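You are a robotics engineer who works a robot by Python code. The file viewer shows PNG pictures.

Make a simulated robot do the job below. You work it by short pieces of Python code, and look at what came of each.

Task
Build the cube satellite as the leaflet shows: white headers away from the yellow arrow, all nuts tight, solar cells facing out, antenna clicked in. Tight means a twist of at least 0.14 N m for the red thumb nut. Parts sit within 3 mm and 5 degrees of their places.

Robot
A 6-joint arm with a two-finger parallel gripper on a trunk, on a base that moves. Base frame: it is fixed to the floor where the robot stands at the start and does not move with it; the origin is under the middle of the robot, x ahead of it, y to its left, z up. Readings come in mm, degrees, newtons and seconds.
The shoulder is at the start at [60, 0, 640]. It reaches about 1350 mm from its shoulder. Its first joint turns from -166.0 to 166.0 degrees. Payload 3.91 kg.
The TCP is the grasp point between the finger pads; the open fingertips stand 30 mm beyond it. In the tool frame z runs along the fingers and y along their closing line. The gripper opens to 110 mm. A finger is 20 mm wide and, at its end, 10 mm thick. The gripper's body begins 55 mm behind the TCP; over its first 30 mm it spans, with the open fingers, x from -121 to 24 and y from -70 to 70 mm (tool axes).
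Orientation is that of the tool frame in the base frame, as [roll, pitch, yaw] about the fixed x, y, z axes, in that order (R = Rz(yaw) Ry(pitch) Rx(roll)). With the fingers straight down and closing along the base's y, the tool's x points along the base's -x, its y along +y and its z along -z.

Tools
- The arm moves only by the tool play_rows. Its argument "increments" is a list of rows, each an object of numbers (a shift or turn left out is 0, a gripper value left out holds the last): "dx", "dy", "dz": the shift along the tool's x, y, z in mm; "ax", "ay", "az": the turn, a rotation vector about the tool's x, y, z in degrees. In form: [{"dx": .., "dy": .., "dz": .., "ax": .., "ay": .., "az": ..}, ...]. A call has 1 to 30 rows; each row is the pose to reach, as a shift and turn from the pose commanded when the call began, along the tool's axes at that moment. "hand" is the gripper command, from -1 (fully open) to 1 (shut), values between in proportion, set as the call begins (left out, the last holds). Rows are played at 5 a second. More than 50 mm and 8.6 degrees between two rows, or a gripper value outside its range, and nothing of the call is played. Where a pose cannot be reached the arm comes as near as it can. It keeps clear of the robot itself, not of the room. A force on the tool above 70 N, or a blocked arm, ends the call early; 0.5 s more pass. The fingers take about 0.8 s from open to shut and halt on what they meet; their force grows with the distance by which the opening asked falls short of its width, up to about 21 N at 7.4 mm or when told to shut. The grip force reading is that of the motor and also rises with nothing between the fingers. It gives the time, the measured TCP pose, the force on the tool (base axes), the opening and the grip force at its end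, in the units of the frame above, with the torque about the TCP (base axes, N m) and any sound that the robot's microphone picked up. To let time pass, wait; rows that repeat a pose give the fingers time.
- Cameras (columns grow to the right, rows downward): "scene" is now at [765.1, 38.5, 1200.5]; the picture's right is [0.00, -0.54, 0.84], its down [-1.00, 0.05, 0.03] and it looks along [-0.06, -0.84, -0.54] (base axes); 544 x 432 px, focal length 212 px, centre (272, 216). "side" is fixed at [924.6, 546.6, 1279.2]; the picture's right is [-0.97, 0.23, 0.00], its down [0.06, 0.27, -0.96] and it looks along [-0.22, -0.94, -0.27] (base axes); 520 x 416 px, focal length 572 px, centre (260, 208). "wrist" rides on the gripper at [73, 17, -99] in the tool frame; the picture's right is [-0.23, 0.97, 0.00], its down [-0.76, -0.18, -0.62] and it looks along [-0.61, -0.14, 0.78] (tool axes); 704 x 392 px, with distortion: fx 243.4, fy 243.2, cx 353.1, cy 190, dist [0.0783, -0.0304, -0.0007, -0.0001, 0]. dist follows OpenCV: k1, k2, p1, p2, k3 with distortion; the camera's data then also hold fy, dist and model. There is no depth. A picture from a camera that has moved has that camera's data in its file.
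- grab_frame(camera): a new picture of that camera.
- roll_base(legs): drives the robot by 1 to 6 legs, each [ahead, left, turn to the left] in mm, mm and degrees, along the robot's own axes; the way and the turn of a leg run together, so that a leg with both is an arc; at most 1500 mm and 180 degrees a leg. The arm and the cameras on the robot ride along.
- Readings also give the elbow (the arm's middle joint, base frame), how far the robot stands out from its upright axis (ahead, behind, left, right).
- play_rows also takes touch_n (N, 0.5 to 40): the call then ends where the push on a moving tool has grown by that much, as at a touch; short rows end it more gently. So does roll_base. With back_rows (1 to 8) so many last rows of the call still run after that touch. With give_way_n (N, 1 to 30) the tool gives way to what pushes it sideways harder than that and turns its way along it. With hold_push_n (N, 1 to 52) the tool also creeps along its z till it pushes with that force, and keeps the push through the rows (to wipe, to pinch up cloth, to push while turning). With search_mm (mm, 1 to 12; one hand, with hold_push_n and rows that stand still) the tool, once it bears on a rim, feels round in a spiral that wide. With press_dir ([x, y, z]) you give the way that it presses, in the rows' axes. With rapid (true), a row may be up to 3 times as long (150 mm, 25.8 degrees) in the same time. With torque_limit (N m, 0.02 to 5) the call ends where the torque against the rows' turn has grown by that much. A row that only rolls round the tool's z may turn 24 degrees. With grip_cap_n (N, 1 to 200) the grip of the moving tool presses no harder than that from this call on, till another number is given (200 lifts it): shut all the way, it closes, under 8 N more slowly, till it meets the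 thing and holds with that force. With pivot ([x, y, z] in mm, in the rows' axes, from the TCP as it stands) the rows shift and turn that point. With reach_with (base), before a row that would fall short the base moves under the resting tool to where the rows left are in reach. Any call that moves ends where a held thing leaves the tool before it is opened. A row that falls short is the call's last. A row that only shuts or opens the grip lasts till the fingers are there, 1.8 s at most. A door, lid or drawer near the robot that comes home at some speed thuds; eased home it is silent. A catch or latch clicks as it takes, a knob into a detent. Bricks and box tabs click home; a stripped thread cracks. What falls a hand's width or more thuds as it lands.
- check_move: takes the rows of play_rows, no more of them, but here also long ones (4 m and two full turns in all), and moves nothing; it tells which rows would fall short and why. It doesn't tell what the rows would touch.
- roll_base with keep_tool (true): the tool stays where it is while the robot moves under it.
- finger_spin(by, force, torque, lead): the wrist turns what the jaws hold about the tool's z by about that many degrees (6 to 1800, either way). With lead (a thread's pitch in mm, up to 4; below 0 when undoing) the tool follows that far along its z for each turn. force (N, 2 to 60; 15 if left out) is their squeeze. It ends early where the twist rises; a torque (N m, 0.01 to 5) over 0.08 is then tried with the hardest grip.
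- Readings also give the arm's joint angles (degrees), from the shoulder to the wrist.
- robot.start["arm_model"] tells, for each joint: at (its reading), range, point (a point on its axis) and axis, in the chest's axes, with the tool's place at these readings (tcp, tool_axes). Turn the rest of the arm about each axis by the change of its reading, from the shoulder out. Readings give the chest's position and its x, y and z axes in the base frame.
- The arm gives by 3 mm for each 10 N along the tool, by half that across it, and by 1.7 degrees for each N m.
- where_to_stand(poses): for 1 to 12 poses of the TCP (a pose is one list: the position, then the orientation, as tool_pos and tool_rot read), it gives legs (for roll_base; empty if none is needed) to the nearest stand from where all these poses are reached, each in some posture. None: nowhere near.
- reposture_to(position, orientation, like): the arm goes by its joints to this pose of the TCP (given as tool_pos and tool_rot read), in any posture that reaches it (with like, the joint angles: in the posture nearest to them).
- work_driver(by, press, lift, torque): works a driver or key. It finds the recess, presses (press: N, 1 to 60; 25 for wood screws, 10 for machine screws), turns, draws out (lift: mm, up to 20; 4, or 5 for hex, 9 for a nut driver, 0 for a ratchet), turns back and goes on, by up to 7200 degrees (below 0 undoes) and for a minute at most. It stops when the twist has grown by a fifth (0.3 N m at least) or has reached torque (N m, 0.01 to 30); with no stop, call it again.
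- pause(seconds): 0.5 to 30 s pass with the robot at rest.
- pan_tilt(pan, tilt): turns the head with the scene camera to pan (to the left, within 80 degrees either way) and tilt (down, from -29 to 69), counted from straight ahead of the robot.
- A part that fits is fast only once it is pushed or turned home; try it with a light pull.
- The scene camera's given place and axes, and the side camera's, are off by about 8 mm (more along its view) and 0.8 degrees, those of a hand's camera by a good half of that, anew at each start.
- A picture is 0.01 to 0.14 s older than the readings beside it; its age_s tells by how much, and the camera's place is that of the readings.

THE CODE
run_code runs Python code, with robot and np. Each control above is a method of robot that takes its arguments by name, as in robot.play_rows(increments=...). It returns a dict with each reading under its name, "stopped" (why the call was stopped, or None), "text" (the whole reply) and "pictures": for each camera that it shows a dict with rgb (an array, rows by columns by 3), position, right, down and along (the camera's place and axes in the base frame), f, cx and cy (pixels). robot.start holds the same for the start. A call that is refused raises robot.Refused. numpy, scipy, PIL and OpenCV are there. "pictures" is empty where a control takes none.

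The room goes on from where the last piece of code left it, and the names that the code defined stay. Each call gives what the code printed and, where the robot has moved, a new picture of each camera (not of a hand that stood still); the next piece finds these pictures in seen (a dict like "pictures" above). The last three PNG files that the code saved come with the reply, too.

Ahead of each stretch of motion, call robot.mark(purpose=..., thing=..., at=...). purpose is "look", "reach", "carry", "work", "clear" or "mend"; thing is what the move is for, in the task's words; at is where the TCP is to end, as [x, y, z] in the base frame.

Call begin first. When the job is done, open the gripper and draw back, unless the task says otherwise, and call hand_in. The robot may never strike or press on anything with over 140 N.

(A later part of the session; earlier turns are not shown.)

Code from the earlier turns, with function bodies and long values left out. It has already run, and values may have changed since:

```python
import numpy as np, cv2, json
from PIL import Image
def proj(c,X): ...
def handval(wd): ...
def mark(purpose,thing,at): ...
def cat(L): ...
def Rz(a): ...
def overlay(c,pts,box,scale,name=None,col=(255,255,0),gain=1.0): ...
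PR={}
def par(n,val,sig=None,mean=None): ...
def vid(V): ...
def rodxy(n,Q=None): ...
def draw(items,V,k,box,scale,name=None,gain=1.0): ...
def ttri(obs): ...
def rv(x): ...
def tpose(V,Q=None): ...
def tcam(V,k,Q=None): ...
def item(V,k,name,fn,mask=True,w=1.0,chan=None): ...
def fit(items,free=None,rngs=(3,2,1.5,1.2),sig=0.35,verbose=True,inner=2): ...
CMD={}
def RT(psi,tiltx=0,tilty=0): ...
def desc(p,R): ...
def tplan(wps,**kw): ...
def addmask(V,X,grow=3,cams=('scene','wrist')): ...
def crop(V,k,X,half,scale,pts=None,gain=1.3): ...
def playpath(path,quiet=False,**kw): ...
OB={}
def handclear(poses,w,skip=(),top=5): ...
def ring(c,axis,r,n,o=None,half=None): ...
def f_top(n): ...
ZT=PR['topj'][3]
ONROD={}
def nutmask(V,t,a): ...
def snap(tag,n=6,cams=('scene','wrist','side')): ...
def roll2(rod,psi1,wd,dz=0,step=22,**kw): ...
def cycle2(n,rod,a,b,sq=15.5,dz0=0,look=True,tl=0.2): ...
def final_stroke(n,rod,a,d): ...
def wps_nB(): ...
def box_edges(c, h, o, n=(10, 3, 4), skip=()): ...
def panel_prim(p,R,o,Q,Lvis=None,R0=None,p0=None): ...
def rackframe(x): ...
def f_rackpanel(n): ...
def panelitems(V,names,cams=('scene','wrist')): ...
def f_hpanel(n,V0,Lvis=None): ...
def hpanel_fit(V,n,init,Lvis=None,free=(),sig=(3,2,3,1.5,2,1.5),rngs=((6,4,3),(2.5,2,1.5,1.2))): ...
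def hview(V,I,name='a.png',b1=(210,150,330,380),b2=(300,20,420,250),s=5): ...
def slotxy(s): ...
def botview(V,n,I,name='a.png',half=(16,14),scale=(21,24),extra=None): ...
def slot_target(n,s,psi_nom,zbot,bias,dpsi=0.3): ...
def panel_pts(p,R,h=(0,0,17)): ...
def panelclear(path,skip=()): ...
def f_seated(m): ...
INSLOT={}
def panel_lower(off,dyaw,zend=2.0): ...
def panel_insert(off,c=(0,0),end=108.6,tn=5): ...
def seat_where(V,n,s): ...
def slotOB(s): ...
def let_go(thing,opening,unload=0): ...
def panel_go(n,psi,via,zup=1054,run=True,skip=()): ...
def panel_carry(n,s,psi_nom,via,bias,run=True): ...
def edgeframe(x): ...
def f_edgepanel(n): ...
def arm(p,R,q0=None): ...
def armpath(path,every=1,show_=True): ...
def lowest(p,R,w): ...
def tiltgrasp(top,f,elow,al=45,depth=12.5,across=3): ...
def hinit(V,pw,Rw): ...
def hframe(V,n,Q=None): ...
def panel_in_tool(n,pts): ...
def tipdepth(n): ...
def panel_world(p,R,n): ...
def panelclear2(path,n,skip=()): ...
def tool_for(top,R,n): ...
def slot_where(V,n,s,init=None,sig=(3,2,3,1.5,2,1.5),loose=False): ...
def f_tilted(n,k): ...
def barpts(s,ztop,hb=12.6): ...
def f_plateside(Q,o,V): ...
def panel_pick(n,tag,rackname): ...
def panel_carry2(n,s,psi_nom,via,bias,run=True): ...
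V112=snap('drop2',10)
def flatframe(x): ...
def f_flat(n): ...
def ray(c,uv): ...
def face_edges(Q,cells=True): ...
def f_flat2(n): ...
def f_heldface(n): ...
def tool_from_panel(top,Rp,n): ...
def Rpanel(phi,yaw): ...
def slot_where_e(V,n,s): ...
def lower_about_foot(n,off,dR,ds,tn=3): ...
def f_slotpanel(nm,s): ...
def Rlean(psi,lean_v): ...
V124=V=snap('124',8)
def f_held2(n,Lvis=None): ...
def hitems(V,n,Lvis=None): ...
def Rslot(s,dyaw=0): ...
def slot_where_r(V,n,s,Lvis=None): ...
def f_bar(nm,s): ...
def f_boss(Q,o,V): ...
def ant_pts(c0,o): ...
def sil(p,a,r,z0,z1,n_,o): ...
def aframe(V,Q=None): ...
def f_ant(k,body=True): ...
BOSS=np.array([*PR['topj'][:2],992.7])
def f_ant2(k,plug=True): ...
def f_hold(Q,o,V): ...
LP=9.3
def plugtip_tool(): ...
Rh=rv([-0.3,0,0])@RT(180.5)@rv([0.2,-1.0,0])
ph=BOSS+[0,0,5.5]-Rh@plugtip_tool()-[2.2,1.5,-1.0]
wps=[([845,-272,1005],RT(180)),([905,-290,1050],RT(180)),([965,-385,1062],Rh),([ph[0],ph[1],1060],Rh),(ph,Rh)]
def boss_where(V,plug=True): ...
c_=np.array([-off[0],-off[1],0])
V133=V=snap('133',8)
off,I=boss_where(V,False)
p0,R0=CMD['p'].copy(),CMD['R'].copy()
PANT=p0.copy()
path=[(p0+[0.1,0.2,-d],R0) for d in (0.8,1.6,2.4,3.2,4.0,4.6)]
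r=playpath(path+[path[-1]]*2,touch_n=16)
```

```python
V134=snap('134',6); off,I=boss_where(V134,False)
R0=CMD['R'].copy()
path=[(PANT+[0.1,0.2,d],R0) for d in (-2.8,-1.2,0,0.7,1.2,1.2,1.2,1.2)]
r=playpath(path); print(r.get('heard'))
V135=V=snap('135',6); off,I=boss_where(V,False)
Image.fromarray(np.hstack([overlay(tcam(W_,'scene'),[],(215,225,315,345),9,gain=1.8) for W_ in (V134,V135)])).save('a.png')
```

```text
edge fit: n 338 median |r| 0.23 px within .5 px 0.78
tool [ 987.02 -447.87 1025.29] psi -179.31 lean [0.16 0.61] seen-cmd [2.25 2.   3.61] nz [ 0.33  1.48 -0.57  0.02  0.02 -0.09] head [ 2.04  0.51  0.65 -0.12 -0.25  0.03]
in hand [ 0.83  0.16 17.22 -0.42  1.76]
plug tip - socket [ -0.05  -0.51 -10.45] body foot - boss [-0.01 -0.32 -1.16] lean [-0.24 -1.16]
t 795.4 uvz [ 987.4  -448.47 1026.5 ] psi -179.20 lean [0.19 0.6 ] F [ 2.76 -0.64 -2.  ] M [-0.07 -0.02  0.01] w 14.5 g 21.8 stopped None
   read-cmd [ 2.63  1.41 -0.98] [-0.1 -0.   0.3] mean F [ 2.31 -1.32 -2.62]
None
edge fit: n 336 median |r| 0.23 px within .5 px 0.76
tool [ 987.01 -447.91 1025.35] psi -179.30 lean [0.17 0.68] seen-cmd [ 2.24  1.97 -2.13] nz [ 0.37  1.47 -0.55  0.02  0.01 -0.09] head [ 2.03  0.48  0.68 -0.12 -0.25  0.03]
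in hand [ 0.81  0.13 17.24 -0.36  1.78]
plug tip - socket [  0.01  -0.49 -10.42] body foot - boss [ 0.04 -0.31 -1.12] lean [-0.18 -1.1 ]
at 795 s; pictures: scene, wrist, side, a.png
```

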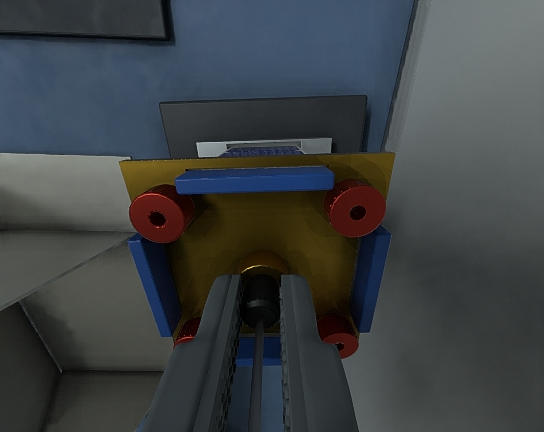

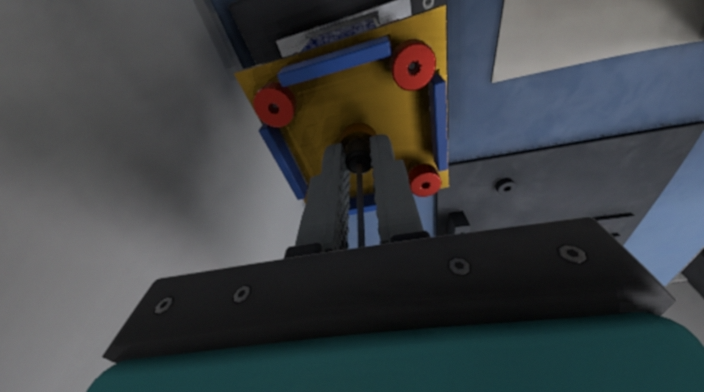

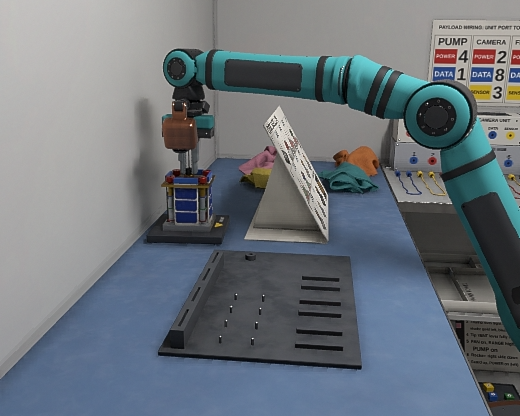

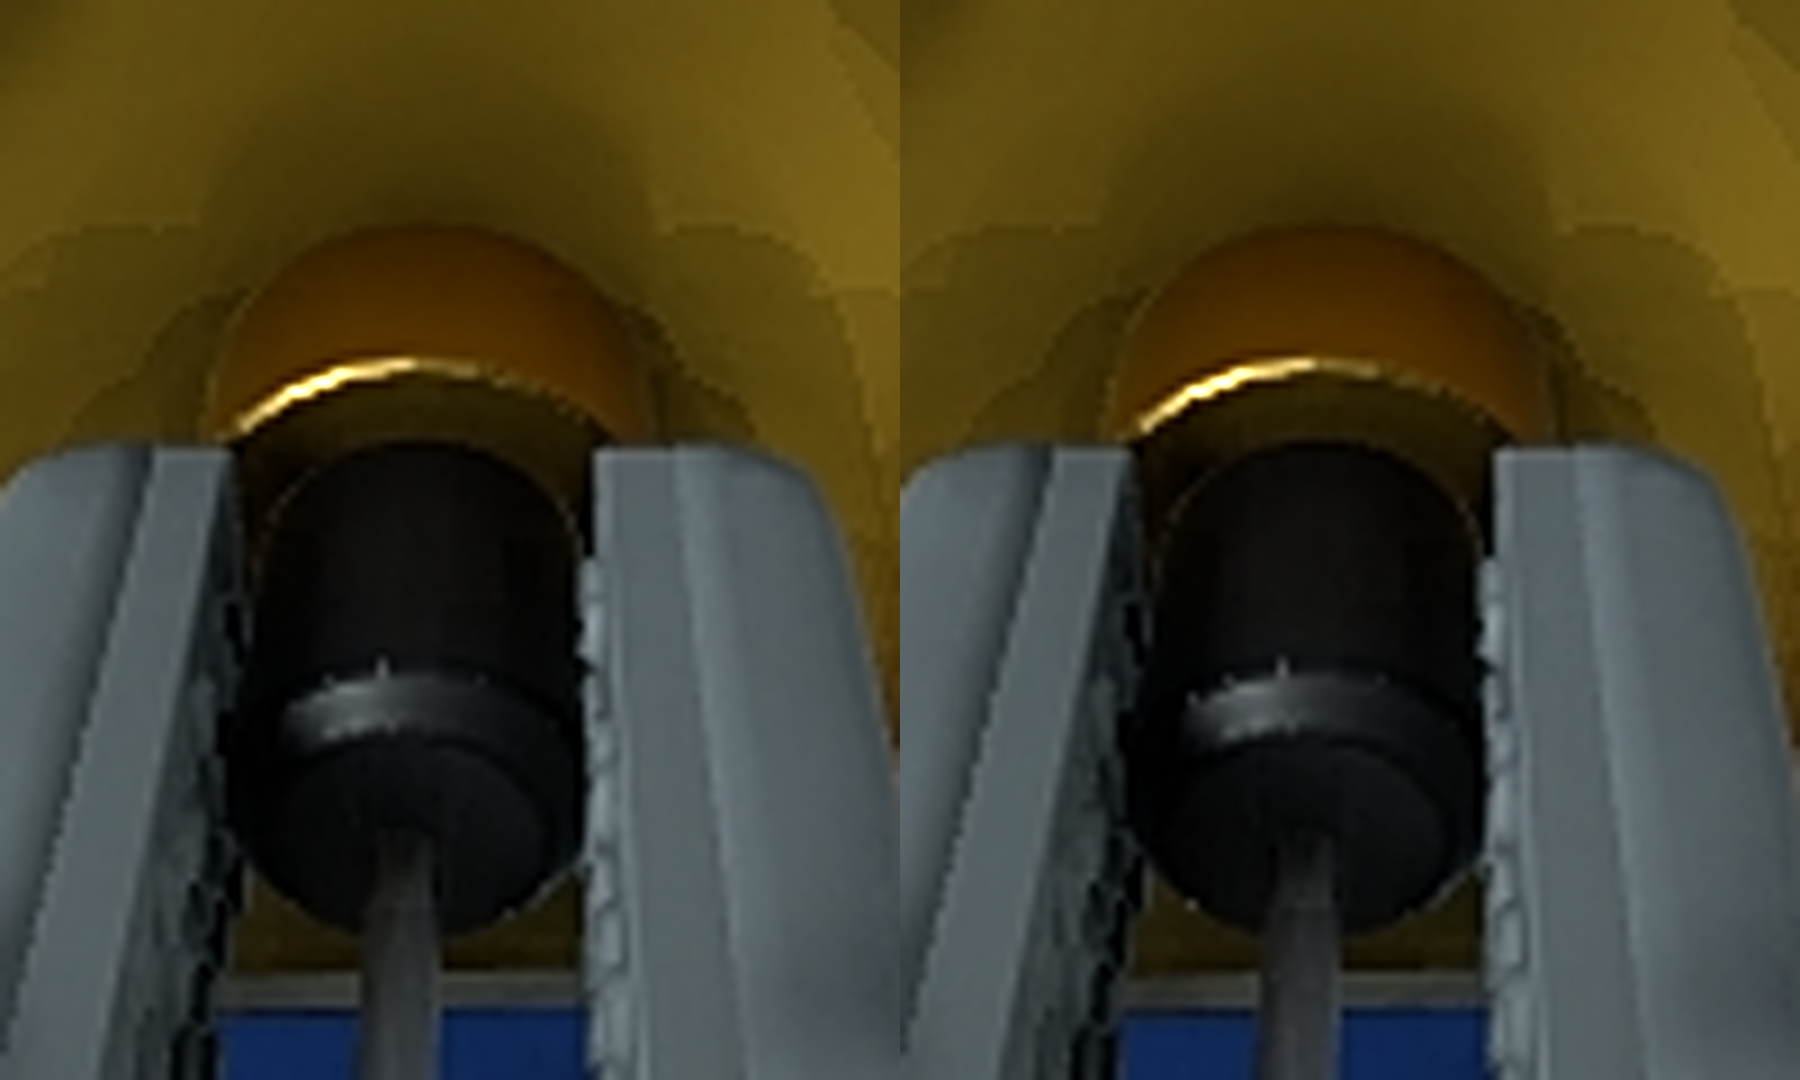

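```python
OB['whip']=np.array([[*BOSS[:2],z] for z in np.arange(1008,1072,3.)])
R0=CMD['R'].copy(); pr=PANT+[0.3,0.2,0]
pend=np.array([935,-295,1160.])
mark('clear','antenna',pend)
r=playpath([(pr+[0,0,d],R0) for d in (0,0,0,6,22,46,72,86)],hand=handval(54)); print(r.get('heard'))
path=tplan([([975,-400,1135],RT(180)),(pend,RT(180))],v=40,w=8,acc=14,blend=20,vend=8)
print(len(path),handclear(path,110,top=4),'|',handclear(path,54,top=2)); armpath(path)
if not r['stopped']:
    r=playpath(path+[path[-1]]*2,hand=-1.0); print(r.get('heard'))
V136=V=snap('136',8)
C=np.array([*BOSS[:2],955.])
Image.fromarray(crop(V,'scene',C,85,7,None,1.5)).save('a.png')
Image.fromarray(crop(V,'side',C,62,10,None,1.2)).save('b.png')
```

```text
t 797.5 uvz [ 987.53 -449.16 1110.1 ] psi -179.20 lean [0.19 0.6 ] F [-0.64  0.31  0.3 ] M [0.01 0.   0.  ] w 53.6 g 0.1 stopped None
   read-cmd [ 2.56  0.72 -2.18] [-0.1 -0.   0.3] mean F None
None
9 wall/finger 49.1, whip/tip 54.1, wall/tip 54.1, wall/body 61.2 | whip/tip 28.1, whip/finger 43.3
joints min [  28.   17.    0.   51.    0.  103. -109.] max [ 37.  26.   0.  59.   1. 104. -98.] largest step [2. 2. 0. 2. 0. 0. 2.] forearm: wall 76, leaflet 117, whip 198, nutFL 260
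t 799.7 uvz [ 937.97 -294.47 1160.7 ] psi -179.90 lean [-0.1  0.1] F [ 0.16 -0.16  0.5 ] M [0.02 0.03 0.  ] w 109.9 g 0.0 stopped None
   read-cmd [2.97 0.53 0.7 ] [0.1 0.1 0.1] mean F [ 0.02 -0.35  0.14]
None
at 800 s; pictures: scene, wrist, side, a.png, b.png
```

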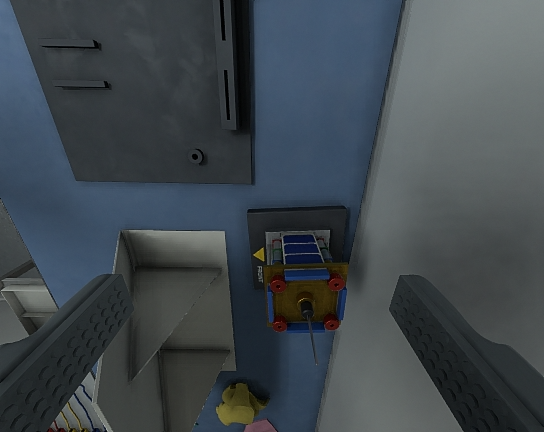

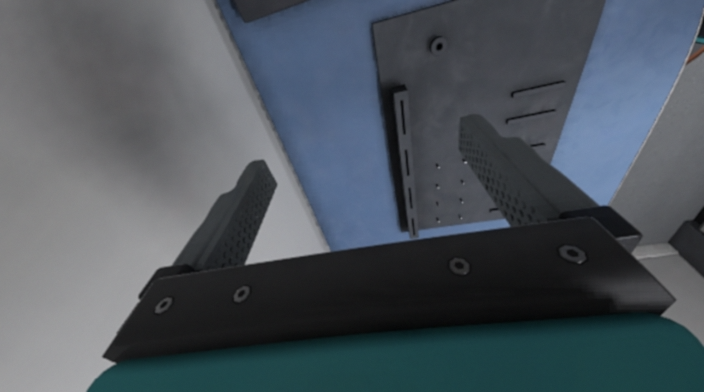

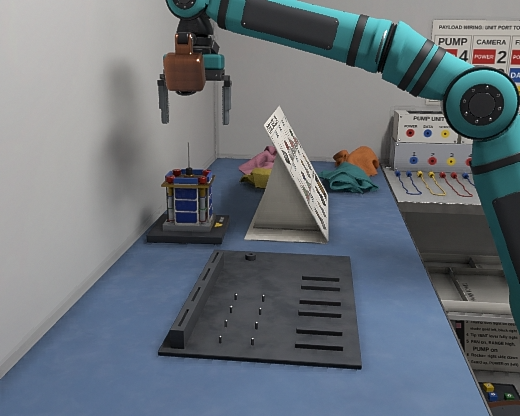

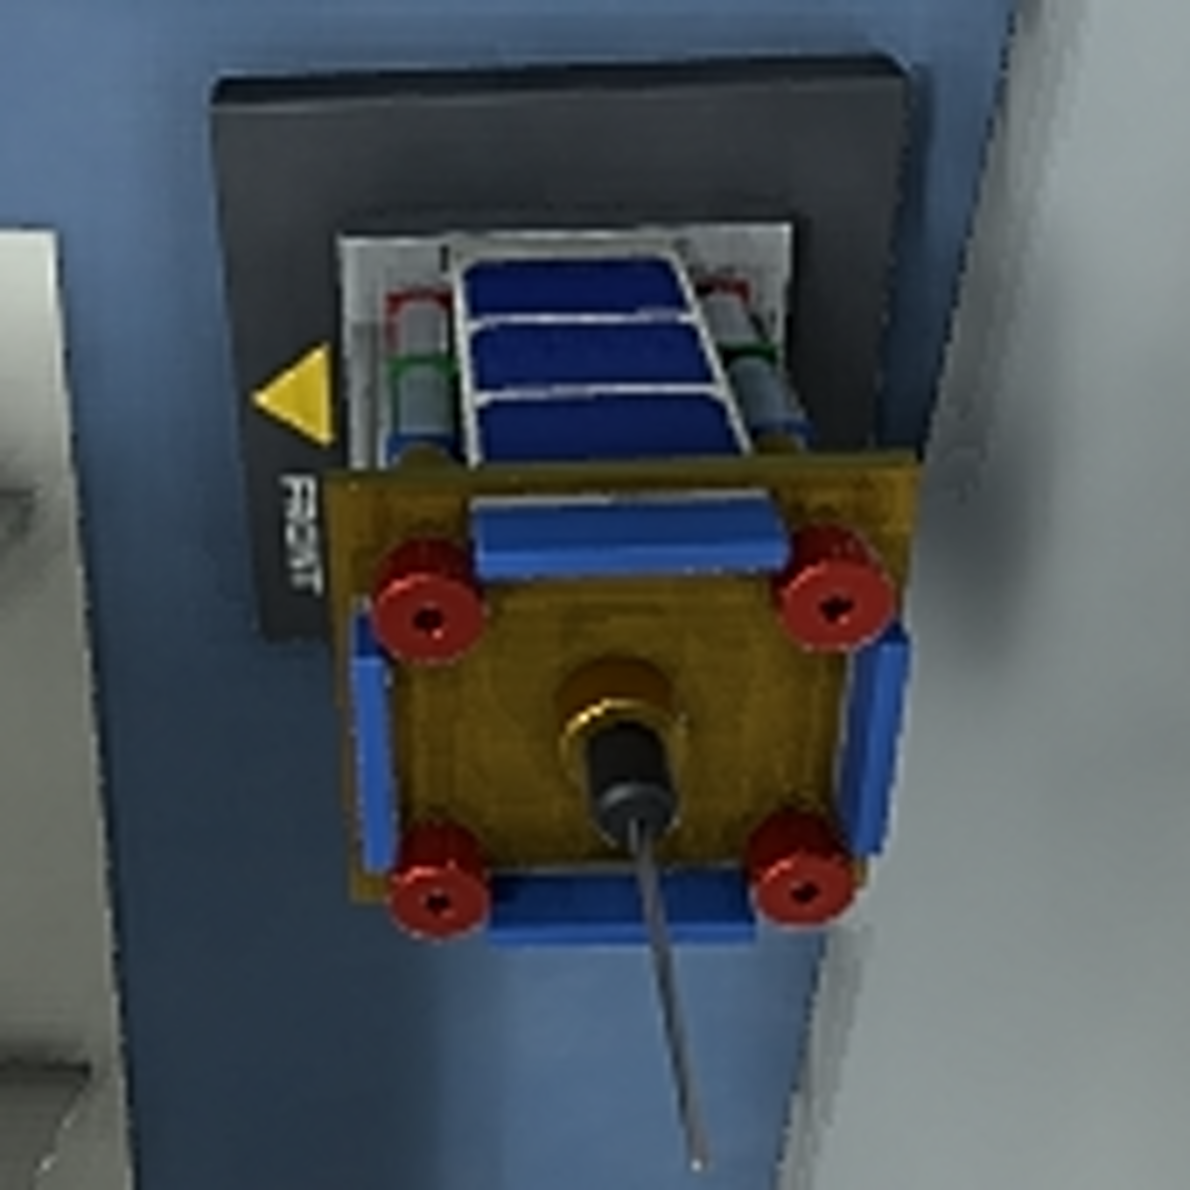

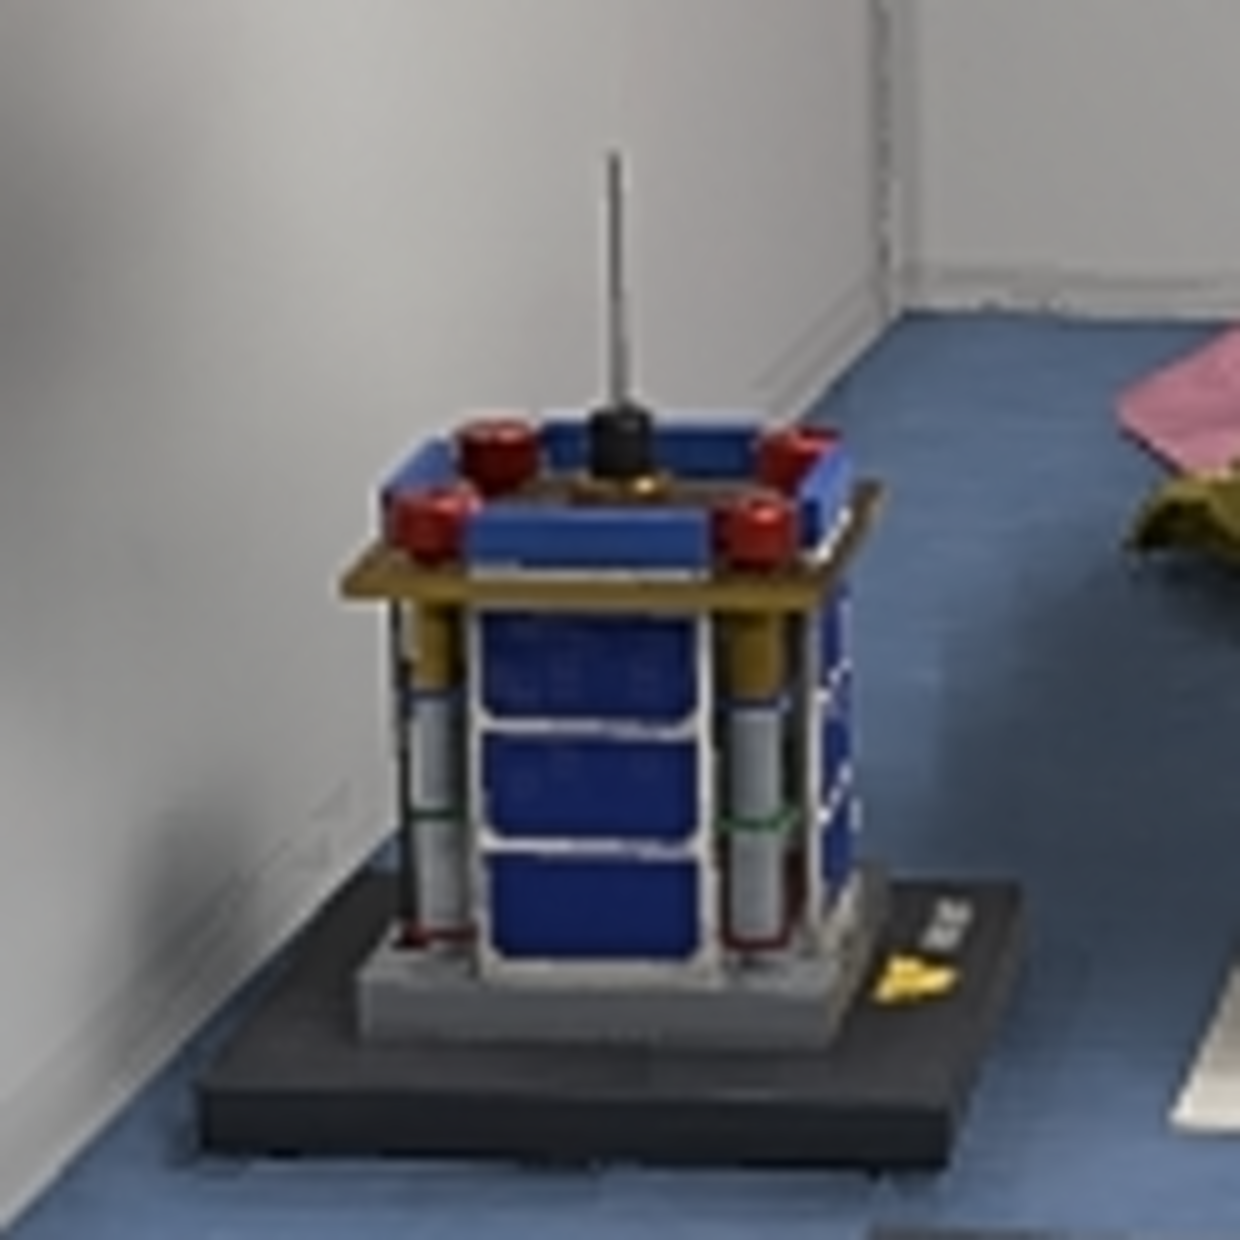

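```python
V=V136
cs=tcam(V,'scene'); cd=tcam(V,'side')
def origin(c,X,half):
    q=proj(c,X); H,W=c['rgb'].shape[:2]; return np.array([int(np.clip(q[0]-half,0,W-2*half)),int(np.clip(q[1]-half,0,H-2*half))])
o1=origin(cs,C,85); o2=origin(cd,C,62)
tip,e1=ttri([(V,'scene',o1+np.array([699,1163])/7-.5),(V,'side',o2+np.array([614,153])/10-.5)])
top,e2=ttri([(V,'scene',o1+np.array([637,820])/7-.5),(V,'side',o2+np.array([620,412])/10-.5)])
d=tip-top; print('whip tip',tip,'body top',top,'lean deg',np.degrees(d[:2]/d[2]),'body top - socket',top-BOSS)
s0=robot.start['pictures']['side']['rgb']; s1=robot.grab_frame(camera='side')['pictures']['side']['rgb']
Image.fromarray(cv2.resize(np.hstack([s0,s1]),None,fx=1.8,fy=1.8,interpolation=cv2.INTER_CUBIC)).save('a.png')
B=np.array([*slotxy('back'),935.])
Image.fromarray(np.hstack([crop(V112,'scene',B,60,7,None,2.0),crop(V124,'wrist',B,60,7,None,1.5)])).save('b.png')
print([k for k in PR if k.startswith('h')][-14:])
```

```text
whip tip [ 986.18 -448.84 1067.14] body top [ 986.73 -451.35 1006.65] lean deg [-0.51  2.38] body top - socket [-0.13 -2.82 13.95]
['head_v125', 'head_v126', 'head_v127', 'head_v128', 'head_v129', 'head_v130', 'h_a', 'head_v131', 'hold', 'head_v132', 'head_v133', 'head_v134', 'head_v135', 'head_v136']
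at 800 s; pictures: a.png, b.png
```

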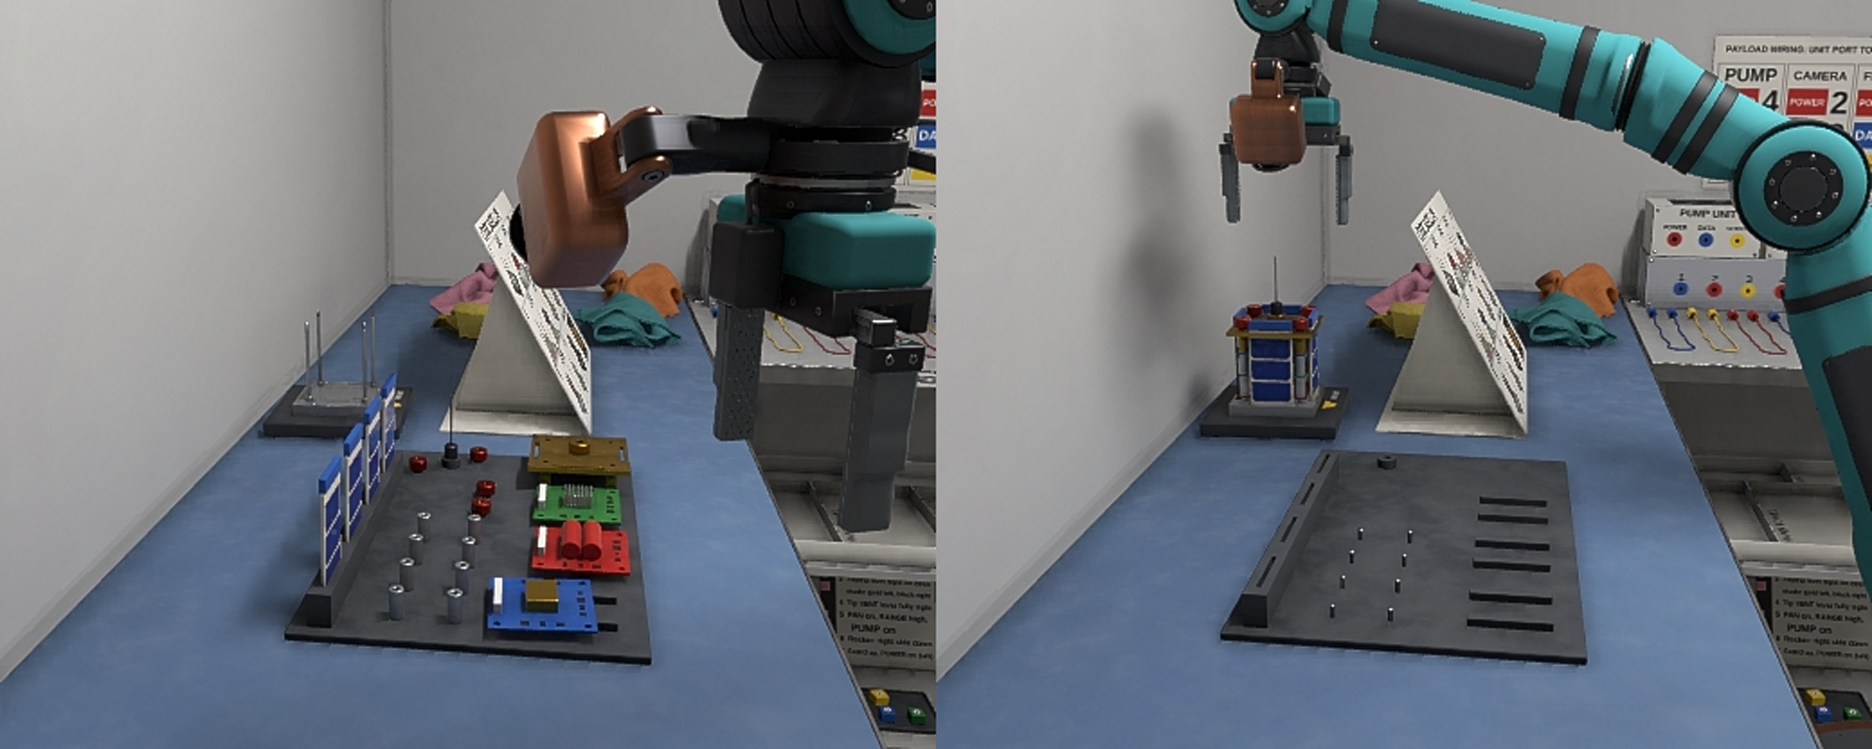

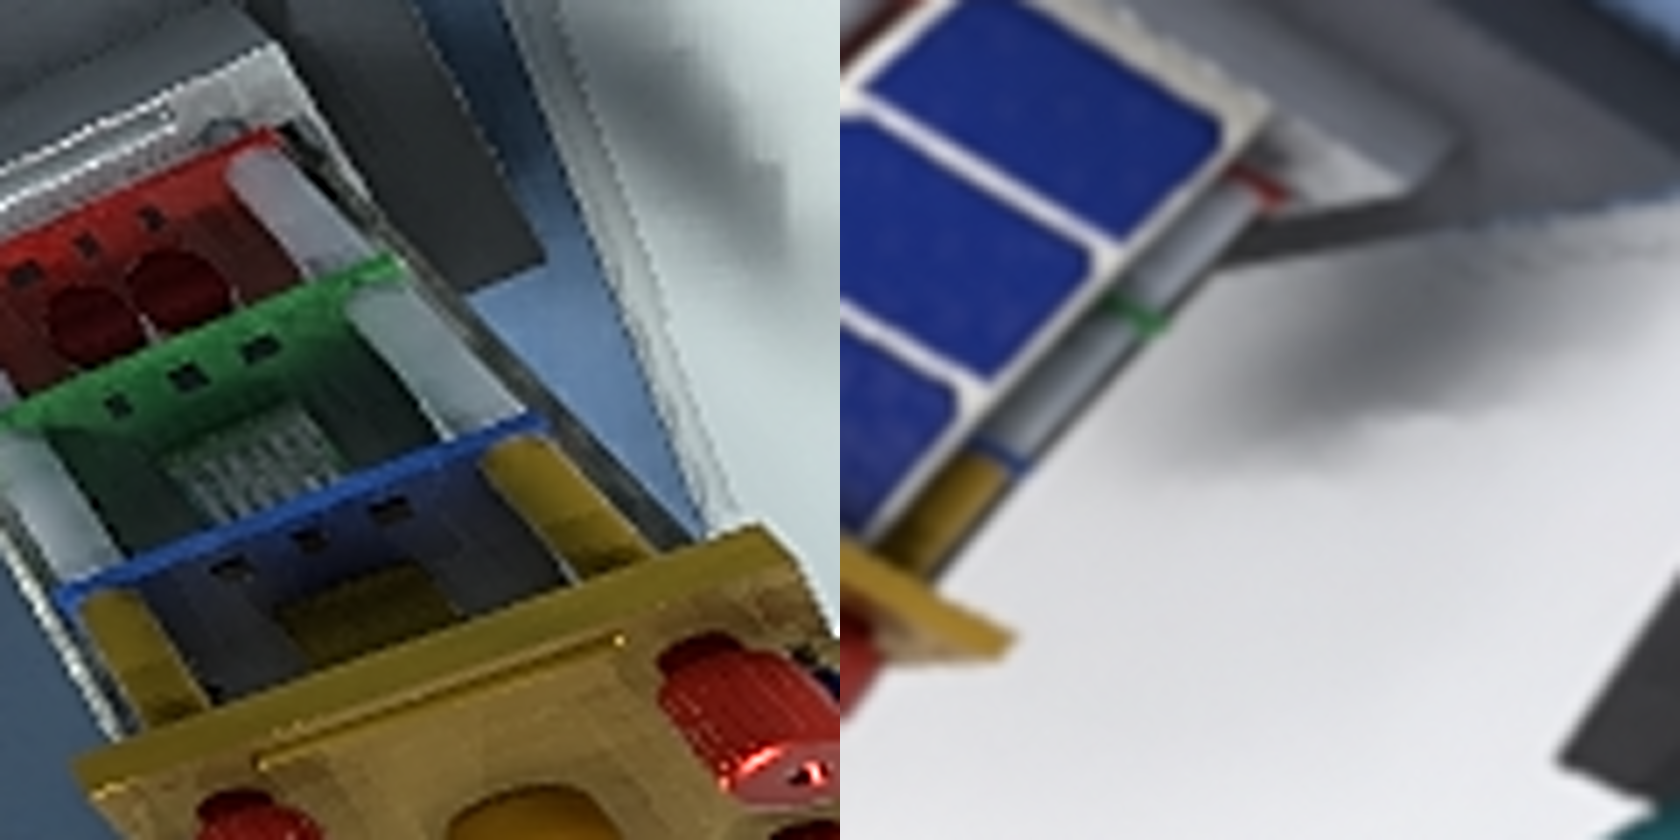

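```python
V=V136
J=[item(V,'scene','held_nut'+m,f_seated(m)) for m in ONROD]
par('bar_left',[0,-0.5,-0.5],[1,1,3])
def f_outline(Q,o,V):
    T=Q['topj']; P_,D_=f_top('topj')(Q,o,V); r_=(P_[:,:2]-T[:2])@Rz(T[2])[:2,:2]; m=np.abs(r_).max(1)>52; return P_[m],D_[m]
J+=[item(V,'scene','topj',f_outline,mask=False)]
fit(J,free=['nz_'+vid(V)],rngs=(4,3,2,1.5)); print(PR['nz_'+vid(V)])
par('antw',[0,0,15.4,0,0],[2,2,.4,4,4])
def f_antw(k):
    def f(Q,o,V):
        x=Q['antw']; p=BOSS+x[:3]; a=np.array([np.radians(x[3]),np.radians(x[4]),-1.]); a/=np.linalg.norm(a); rb,rt,ch,hb,rw=Q['ad']
        return cat(sil(p,a,rw,-55,-12,10,o)+sil(p,a,rb,ch+1,hb-2,5,o)+[ring(p+a*ch,a,rb,10,o,(125,235)),ring(p+a*hb,a,rb,10,o,(-60,60)),ring(p-a*59.5,a,1.5,4,o,(140,220))])
    return f
I=[item(V,'scene','held_antw',f_antw('scene'),mask=False)]
SD=fit(I,free=['antw'],rngs=(3,2,1.5,1.2)); print('antenna body top - socket, lean',PR['antw'],SD['antw'])
K=[]
for s in ('left','right','front','back'):
    par('bar_'+s,[0,0,0],[1,1,2]); Is=[item(V,'scene','held_bar'+s,f_bar('bar_'+s,s),mask=False)]
    SD=fit(Is,free=['bar_'+s],rngs=(2,1.5,1.2),verbose=False); print(s,PR['bar_'+s],SD['bar_'+s]); K+=Is
Image.fromarray(draw(I+J+K,V,'scene',(250,250,362,375),10,gain=1.5)).save('a.png')
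```

```text
edge fit: n 187 median |r| 0.32 px within .5 px 0.70
[ 1.16  0.34 -0.27  0.02 -0.07  0.04]
edge fit: n 50 median |r| 0.11 px within .5 px 0.82
antenna body top - socket, lean [-0.37  1.99 15.34  0.15 -0.98] [0.14 0.47 0.38 0.22 0.38]
left [ 0.45 -0.04  0.76] [0.16 0.55 0.66]
right [ 0.43  0.63 -0.37] [0.22 0.81 0.63]
front [-0.41 -0.55  0.96] [0.82 0.11 0.78]
back [-0.41  0.24 -0.3 ] [0.79 0.3  0.74]
at 800 s; pictures: a.png
```

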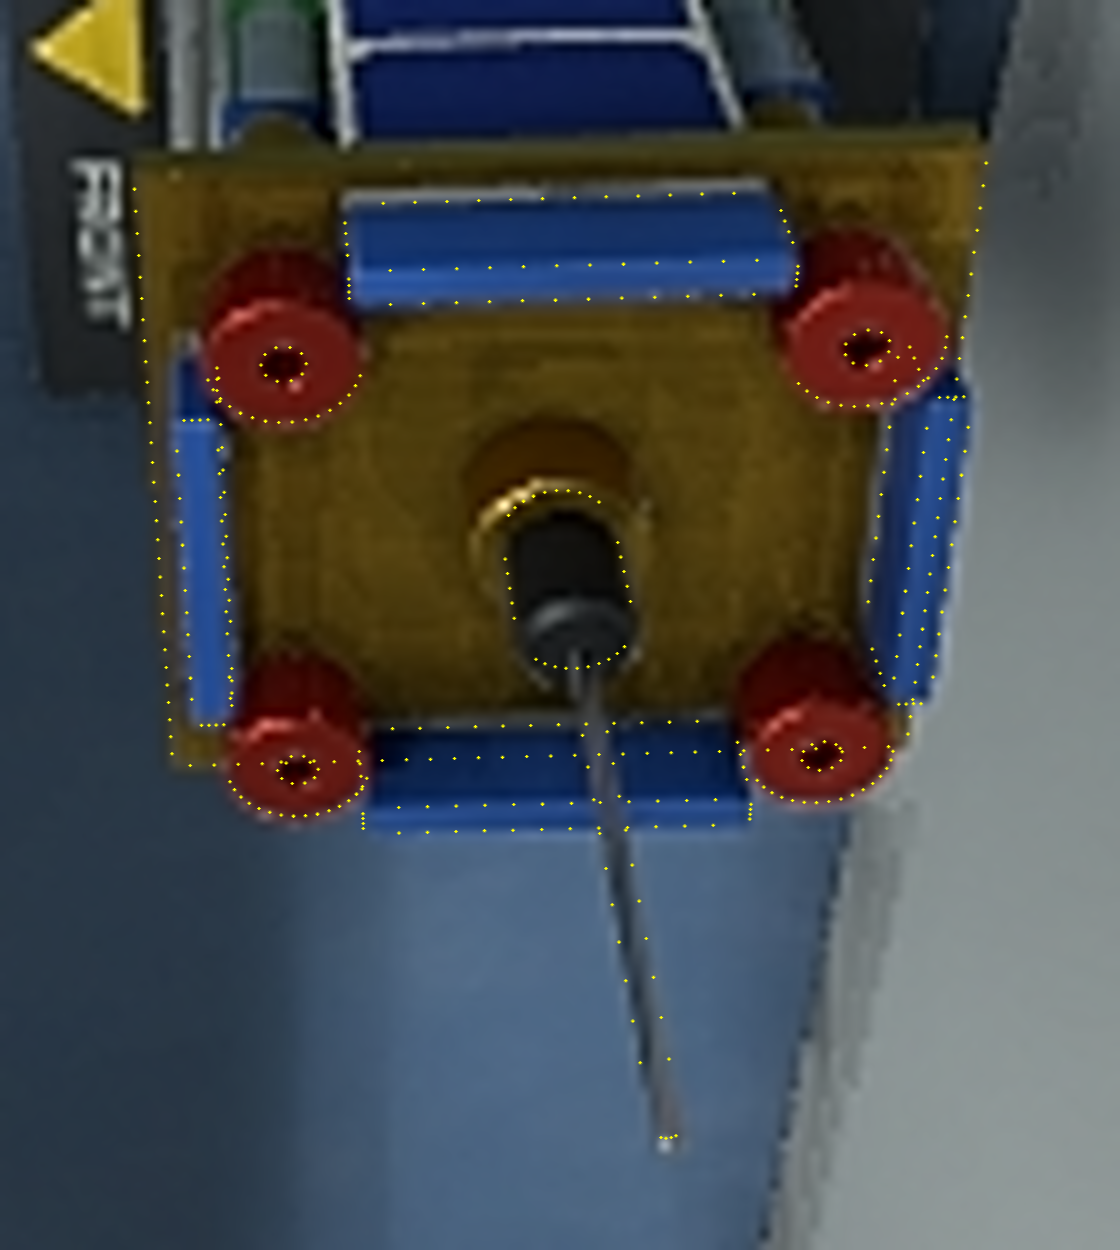

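Request:
hand_in()

```text
Handed in.
```

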